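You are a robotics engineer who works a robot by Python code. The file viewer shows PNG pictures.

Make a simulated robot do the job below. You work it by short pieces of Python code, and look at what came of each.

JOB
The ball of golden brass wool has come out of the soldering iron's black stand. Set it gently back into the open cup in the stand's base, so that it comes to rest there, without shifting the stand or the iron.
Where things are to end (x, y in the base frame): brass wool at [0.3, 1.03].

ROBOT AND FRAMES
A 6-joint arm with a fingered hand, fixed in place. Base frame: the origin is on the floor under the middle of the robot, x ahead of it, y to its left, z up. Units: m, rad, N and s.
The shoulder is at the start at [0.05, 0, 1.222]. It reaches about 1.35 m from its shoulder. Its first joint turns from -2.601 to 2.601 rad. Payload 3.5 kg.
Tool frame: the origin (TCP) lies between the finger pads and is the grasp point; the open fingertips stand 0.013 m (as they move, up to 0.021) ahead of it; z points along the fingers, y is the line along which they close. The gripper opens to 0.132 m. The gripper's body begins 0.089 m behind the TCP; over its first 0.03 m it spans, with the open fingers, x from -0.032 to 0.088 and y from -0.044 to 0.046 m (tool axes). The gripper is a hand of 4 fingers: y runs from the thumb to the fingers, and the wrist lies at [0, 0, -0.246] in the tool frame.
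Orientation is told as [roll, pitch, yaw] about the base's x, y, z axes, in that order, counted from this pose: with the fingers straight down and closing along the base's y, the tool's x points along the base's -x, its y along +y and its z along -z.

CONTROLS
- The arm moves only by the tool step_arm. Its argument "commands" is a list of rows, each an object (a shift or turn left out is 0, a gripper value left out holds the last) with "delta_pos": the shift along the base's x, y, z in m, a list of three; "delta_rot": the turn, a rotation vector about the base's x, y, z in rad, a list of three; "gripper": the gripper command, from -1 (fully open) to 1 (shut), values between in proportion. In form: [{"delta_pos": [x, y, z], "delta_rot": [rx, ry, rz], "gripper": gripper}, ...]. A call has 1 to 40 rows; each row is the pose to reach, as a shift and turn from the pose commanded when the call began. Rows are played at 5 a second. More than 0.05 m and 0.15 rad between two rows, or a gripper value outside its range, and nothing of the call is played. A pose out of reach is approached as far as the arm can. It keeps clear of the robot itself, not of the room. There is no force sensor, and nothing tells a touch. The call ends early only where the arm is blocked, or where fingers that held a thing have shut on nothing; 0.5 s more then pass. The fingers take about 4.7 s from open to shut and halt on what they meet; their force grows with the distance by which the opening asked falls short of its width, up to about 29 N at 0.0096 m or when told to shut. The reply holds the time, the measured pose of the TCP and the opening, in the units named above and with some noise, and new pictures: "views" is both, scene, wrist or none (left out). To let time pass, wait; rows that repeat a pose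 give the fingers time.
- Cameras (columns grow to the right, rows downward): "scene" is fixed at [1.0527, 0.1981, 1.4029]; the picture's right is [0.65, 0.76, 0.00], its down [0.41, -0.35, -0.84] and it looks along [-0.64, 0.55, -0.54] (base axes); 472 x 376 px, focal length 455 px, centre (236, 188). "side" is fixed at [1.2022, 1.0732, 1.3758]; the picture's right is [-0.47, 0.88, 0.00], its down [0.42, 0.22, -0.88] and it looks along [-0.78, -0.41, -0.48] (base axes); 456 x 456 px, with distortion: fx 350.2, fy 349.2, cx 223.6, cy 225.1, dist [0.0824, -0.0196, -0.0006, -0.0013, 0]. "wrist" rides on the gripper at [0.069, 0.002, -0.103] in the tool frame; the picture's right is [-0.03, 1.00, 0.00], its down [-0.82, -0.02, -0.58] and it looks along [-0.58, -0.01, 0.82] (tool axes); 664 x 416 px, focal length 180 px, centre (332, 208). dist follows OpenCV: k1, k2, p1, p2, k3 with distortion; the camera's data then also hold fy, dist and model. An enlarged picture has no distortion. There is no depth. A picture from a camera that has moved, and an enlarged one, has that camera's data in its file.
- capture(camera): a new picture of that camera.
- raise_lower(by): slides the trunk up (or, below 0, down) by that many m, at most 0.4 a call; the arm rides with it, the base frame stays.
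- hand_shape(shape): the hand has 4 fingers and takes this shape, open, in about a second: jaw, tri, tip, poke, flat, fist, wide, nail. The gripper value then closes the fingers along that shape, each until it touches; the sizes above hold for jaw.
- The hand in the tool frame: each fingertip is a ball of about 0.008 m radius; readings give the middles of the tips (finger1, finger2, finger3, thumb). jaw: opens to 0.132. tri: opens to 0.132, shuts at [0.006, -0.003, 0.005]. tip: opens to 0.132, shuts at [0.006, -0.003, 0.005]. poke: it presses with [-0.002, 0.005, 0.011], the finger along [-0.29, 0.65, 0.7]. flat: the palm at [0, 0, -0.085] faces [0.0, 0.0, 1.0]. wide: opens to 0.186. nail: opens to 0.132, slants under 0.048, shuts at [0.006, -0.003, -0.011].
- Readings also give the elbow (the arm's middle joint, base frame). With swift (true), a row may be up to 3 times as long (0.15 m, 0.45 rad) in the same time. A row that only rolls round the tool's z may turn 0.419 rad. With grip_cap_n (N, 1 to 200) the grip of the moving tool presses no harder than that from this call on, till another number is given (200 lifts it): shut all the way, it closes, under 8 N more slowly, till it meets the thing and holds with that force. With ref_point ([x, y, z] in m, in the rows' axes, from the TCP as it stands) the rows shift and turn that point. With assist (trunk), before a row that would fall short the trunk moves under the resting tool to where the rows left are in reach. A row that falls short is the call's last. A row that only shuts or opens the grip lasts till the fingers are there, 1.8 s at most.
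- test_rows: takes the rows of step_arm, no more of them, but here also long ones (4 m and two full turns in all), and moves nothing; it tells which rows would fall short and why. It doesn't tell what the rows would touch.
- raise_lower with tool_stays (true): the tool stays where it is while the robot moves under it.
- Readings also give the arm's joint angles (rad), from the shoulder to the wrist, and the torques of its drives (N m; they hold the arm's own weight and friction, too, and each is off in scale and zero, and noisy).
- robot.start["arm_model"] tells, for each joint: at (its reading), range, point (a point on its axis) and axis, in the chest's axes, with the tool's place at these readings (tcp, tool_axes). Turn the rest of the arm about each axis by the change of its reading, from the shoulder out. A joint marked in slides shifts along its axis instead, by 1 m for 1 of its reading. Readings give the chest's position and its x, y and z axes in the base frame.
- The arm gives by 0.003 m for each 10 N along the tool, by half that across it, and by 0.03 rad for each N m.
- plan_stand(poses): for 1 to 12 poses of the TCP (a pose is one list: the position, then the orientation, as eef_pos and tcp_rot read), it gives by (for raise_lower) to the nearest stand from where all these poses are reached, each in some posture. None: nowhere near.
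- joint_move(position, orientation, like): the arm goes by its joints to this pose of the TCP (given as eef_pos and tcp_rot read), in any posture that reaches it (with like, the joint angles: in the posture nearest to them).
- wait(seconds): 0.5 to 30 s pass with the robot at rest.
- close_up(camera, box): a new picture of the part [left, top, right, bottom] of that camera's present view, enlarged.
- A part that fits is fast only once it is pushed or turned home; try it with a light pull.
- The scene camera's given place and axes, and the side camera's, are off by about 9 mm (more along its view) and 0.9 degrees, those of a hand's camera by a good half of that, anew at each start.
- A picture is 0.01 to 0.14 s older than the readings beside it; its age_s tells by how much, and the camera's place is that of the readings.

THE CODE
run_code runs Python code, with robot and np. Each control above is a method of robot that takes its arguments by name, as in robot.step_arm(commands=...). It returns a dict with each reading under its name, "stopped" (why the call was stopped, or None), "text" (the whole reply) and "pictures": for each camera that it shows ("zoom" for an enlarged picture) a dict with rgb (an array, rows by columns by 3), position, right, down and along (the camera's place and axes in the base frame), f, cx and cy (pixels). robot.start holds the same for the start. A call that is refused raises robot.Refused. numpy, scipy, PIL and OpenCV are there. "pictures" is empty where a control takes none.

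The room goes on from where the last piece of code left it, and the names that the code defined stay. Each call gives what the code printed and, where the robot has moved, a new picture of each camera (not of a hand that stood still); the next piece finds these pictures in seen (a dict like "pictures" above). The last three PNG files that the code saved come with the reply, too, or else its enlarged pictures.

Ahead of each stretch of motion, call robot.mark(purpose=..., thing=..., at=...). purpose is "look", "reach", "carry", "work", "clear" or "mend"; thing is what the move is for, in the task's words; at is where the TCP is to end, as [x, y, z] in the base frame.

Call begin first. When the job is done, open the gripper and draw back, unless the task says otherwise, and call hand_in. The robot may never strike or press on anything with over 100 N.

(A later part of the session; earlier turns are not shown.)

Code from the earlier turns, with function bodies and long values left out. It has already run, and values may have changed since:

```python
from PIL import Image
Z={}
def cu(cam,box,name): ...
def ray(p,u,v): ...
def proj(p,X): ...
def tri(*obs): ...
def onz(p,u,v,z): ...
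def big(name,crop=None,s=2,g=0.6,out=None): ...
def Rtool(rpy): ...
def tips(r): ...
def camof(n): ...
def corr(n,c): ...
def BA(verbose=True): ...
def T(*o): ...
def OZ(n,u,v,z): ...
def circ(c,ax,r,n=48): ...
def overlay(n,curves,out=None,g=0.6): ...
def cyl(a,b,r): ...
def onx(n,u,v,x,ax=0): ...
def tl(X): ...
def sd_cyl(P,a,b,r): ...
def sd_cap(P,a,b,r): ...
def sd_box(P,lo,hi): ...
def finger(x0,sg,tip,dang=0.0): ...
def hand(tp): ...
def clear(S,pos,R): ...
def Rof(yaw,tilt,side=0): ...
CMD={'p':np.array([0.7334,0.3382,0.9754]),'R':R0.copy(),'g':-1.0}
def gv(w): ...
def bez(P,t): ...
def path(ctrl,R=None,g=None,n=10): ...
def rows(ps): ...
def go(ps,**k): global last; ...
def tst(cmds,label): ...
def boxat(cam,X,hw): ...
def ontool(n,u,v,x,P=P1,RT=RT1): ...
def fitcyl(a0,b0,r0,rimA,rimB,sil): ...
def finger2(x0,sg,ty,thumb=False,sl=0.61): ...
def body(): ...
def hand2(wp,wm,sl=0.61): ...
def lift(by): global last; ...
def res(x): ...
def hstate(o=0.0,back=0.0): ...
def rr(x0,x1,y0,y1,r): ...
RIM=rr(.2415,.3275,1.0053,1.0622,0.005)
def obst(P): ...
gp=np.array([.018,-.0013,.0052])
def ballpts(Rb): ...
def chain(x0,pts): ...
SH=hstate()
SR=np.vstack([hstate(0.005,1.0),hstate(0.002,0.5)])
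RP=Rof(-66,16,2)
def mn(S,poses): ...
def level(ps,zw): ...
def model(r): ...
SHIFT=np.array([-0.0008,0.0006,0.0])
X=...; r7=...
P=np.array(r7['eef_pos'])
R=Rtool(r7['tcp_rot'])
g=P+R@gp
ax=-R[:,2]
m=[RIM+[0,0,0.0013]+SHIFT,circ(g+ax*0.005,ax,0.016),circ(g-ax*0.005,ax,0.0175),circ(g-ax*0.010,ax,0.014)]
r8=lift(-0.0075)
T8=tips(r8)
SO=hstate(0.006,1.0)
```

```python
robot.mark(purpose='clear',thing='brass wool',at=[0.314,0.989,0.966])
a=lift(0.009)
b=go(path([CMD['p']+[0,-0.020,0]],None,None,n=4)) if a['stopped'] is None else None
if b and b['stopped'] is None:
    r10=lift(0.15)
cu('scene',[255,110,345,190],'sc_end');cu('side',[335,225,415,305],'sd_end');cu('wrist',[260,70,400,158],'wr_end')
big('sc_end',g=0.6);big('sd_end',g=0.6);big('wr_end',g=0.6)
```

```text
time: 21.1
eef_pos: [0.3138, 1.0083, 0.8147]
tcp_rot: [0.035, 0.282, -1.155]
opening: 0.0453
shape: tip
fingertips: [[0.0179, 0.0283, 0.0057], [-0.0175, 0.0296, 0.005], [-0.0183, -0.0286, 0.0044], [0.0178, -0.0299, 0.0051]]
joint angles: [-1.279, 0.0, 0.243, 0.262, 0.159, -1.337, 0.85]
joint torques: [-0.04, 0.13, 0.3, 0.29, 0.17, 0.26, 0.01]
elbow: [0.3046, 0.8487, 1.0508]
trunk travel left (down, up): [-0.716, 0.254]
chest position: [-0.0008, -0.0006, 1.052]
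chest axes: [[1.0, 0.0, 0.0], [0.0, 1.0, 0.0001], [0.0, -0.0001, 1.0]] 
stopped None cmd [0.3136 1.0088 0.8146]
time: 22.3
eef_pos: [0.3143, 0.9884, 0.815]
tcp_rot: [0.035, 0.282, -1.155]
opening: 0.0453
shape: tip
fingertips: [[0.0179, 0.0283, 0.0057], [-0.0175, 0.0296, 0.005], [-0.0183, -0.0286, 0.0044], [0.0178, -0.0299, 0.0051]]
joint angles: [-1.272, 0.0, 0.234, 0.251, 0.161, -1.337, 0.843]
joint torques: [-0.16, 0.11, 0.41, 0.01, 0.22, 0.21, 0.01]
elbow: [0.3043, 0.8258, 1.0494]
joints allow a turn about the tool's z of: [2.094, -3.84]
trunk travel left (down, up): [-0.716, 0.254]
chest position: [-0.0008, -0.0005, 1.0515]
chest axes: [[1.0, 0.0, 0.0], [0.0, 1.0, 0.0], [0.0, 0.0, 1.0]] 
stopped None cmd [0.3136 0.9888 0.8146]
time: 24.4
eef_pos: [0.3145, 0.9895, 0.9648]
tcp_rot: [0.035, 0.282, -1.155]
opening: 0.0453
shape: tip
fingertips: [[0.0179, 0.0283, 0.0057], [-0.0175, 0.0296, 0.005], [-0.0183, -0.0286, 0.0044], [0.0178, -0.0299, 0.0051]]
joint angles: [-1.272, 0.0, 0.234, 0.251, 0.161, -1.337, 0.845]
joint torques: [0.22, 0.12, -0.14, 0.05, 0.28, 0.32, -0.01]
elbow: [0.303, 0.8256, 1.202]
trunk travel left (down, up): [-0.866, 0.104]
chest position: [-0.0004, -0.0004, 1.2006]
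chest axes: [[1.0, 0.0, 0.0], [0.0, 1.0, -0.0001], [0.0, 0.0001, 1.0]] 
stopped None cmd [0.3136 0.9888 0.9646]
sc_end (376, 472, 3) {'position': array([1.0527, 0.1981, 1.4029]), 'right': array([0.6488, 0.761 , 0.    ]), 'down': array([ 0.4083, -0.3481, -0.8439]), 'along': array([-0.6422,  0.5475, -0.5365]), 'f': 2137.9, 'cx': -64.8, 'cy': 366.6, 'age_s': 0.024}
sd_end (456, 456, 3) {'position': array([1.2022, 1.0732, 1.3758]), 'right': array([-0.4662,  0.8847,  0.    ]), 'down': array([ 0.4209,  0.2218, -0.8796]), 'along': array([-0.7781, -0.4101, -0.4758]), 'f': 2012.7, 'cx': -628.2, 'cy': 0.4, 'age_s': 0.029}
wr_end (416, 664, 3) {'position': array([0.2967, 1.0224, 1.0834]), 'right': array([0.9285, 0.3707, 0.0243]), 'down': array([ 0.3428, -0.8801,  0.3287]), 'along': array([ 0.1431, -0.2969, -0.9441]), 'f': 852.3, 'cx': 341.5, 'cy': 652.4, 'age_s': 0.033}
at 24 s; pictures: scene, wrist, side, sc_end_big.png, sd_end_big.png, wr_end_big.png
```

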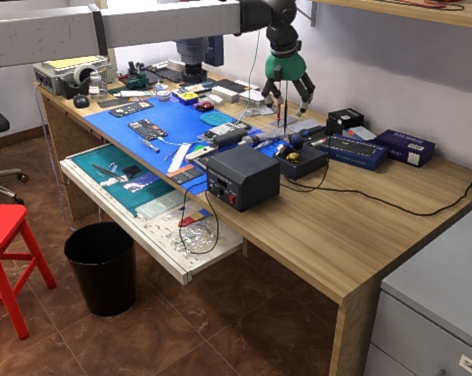

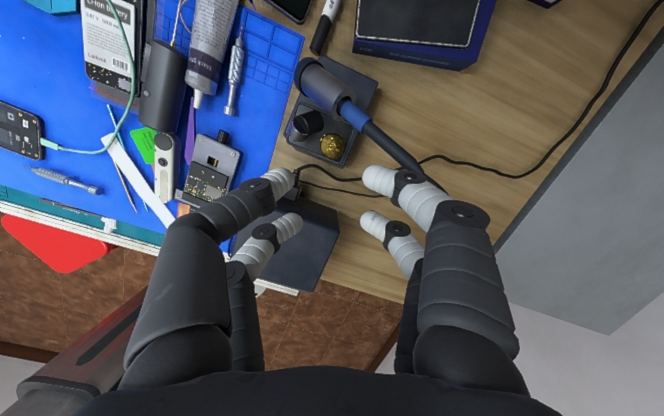

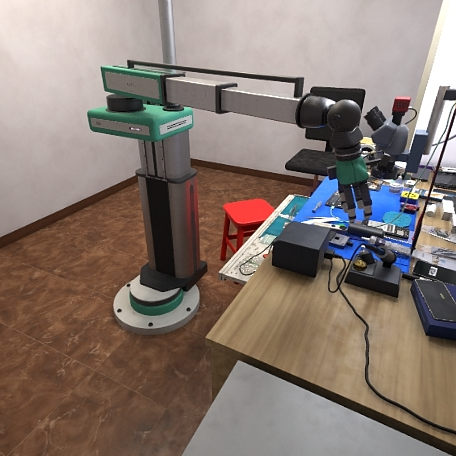

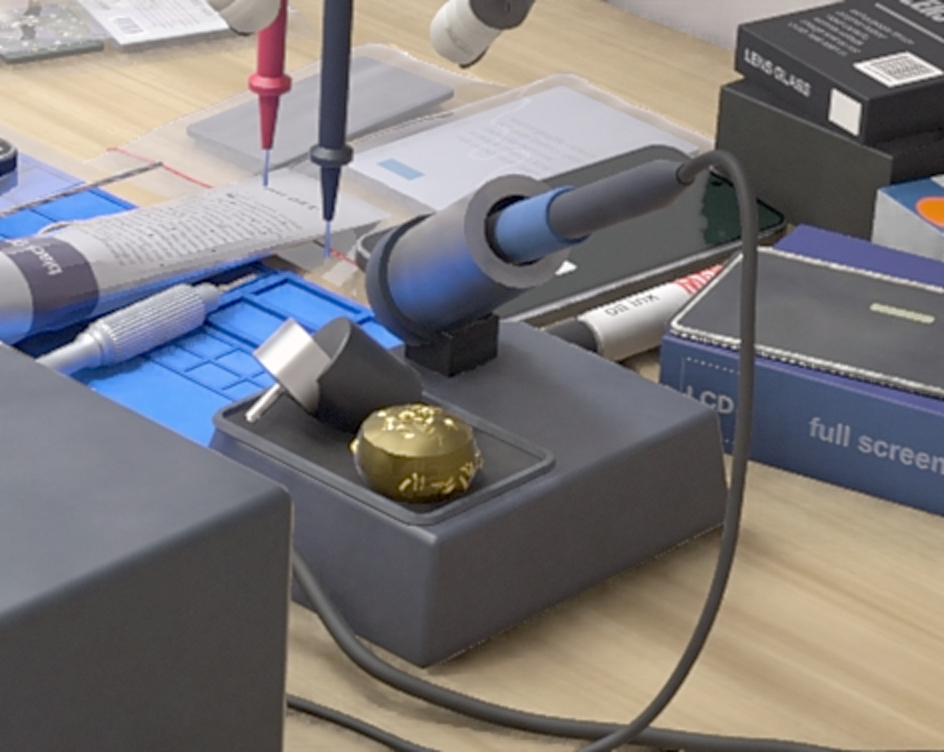

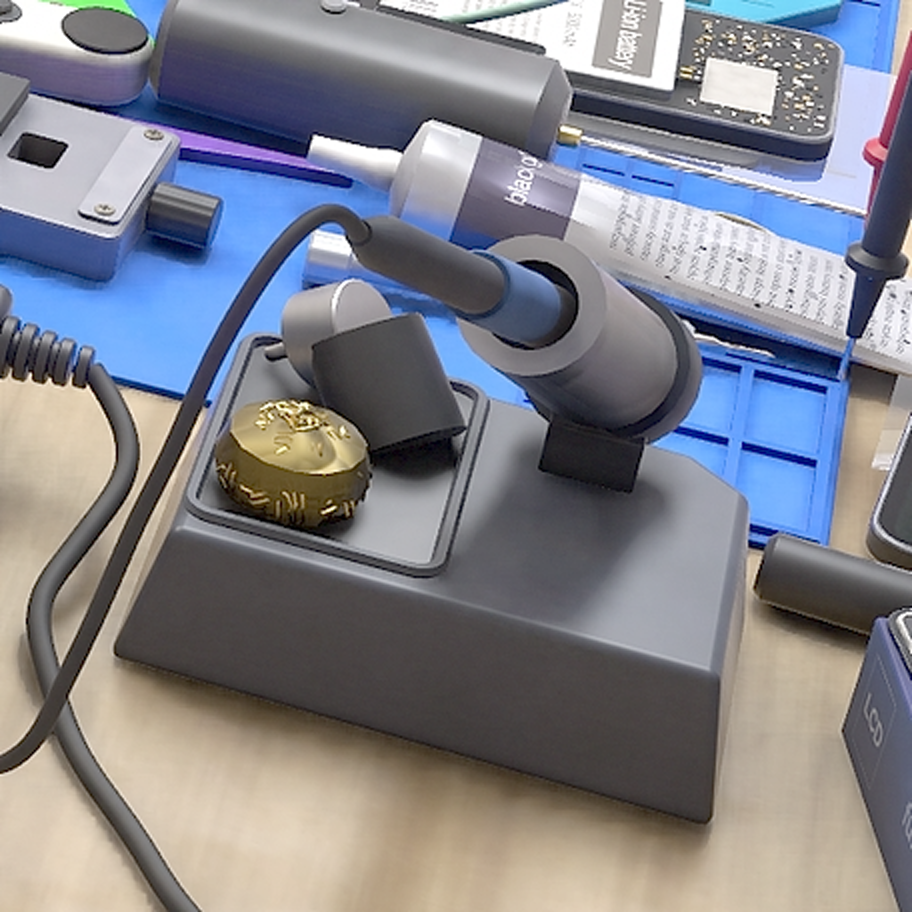

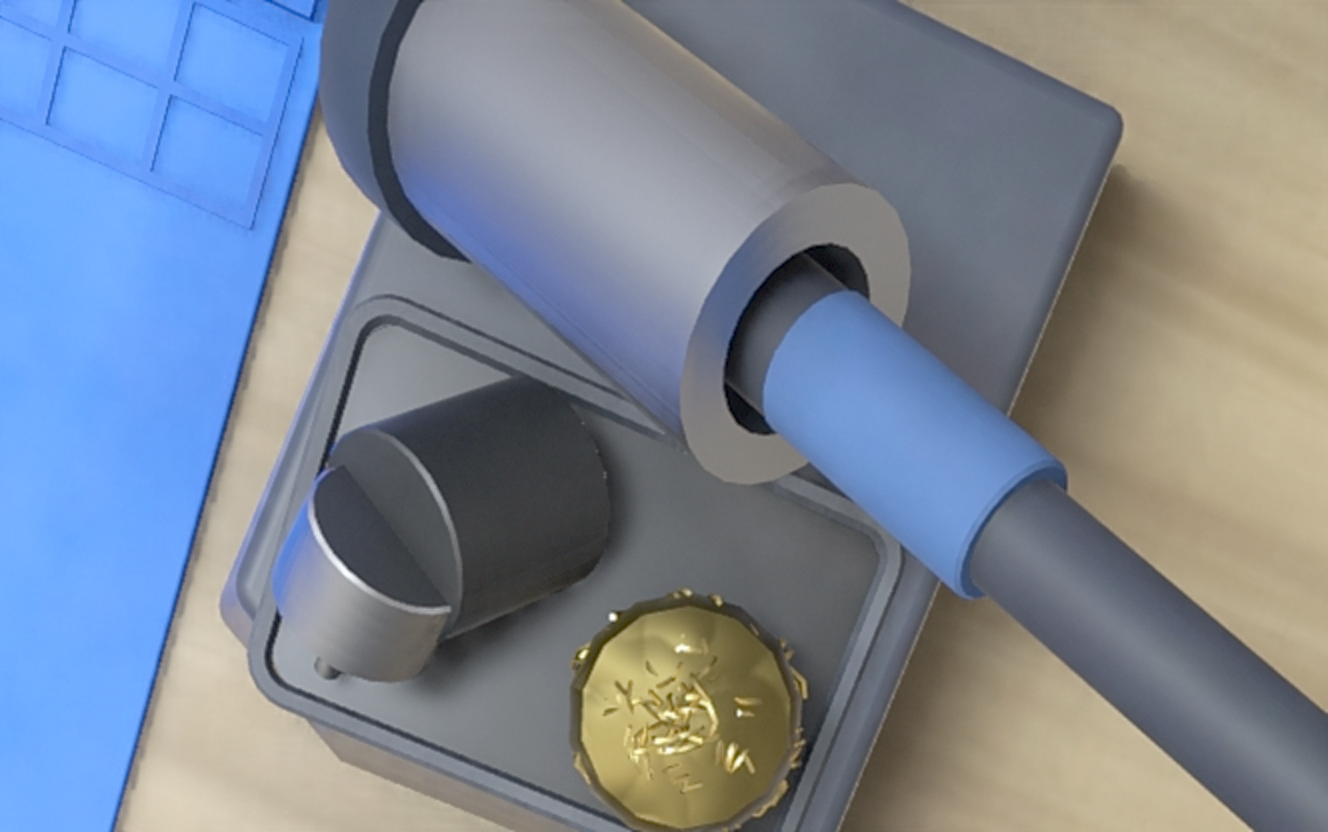

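```python
print('ball',T(('sc_end',416,452),('sd_end',293,464),('wr_end',686,714)))
end=CMD['p']+[-0.03,-0.12,0]
robot.mark(purpose='clear',thing='brass wool',at=end.round(3).tolist())
r11=go(path([end],None,-1.0,n=12))
cu('side',[335,225,415,305],'sd_end2')
d=np.abs(Z['sd_end2']['rgb'].astype(int)-Z['sd_stand']['rgb'].astype(int)).clip(0,85)*3
Image.fromarray(np.hstack([Z['sd_end2']['rgb'],d.astype(np.uint8)])).save('diff.png')
```

```text
ball (array([0.3048, 1.0259, 0.7992]), [0.0005, 0.0008, 0.0004])
time: 27.3
eef_pos: [0.2841, 0.8695, 0.9644]
tcp_rot: [0.035, 0.282, -1.155]
opening: 0.1314
shape: tip
fingertips: [[0.0183, 0.0743, 0.0049], [-0.0181, 0.0743, 0.0054], [-0.0177, -0.0743, 0.0052], [0.0187, -0.074, 0.0055]]
joint angles: [-1.265, 0.0, 0.173, 0.19, 0.162, -1.339, 0.836]
joint torques: [0.01, 0.09, 0.18, 0.24, 0.19, 0.21, 0.02]
elbow: [0.2721, 0.7097, 1.2005]
joints allow a turn about the tool's z of: [2.094, -3.84]
trunk travel left (down, up): [-0.866, 0.104]
chest position: [-0.0004, -0.0006, 1.2005]
chest axes: [[1.0, 0.0, 0.0], [0.0, 1.0, 0.0], [0.0, 0.0, 1.0]] 
stopped None cmd [0.2836 0.8688 0.9646]
sd_end2 (456, 456, 3) {'position': array([1.2022, 1.0732, 1.3758]), 'right': array([-0.4662,  0.8847,  0.    ]), 'down': array([ 0.4209,  0.2218, -0.8796]), 'along': array([-0.7781, -0.4101, -0.4758]), 'f': 2012.7, 'cx': -628.2, 'cy': 0.4, 'age_s': 0.019}
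at 27 s; pictures: scene, wrist, side, sd_end2.png, diff.png
```

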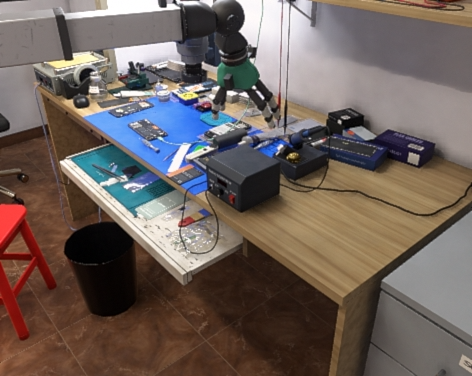

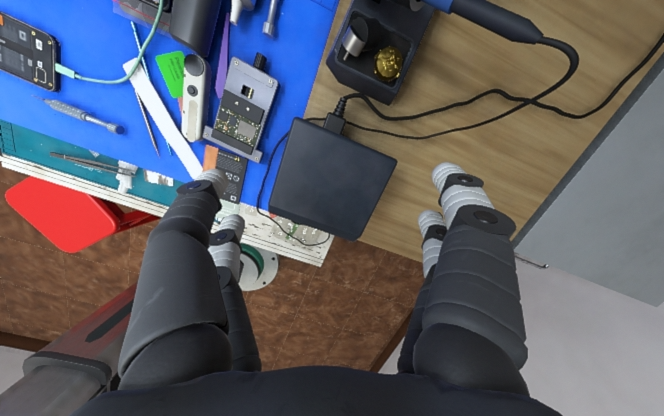

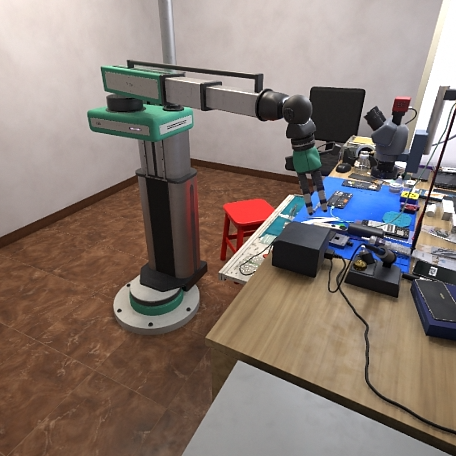

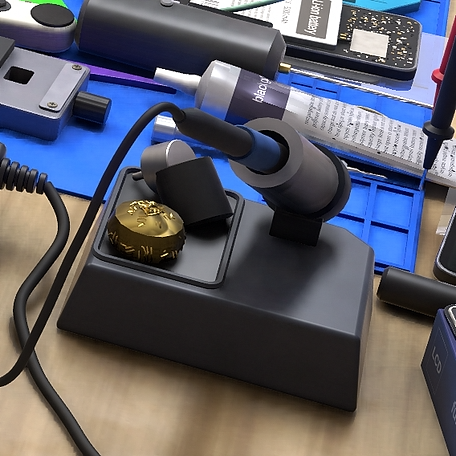

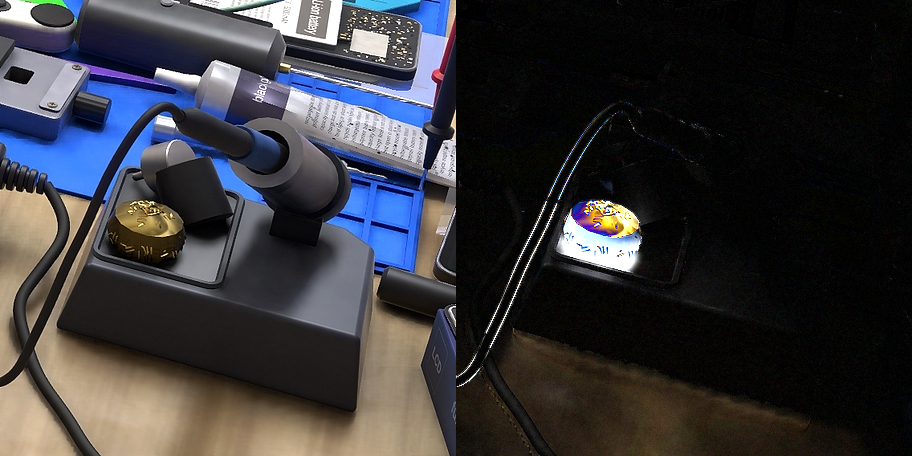

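Request:
hand_in()

```text
Handed in.
```

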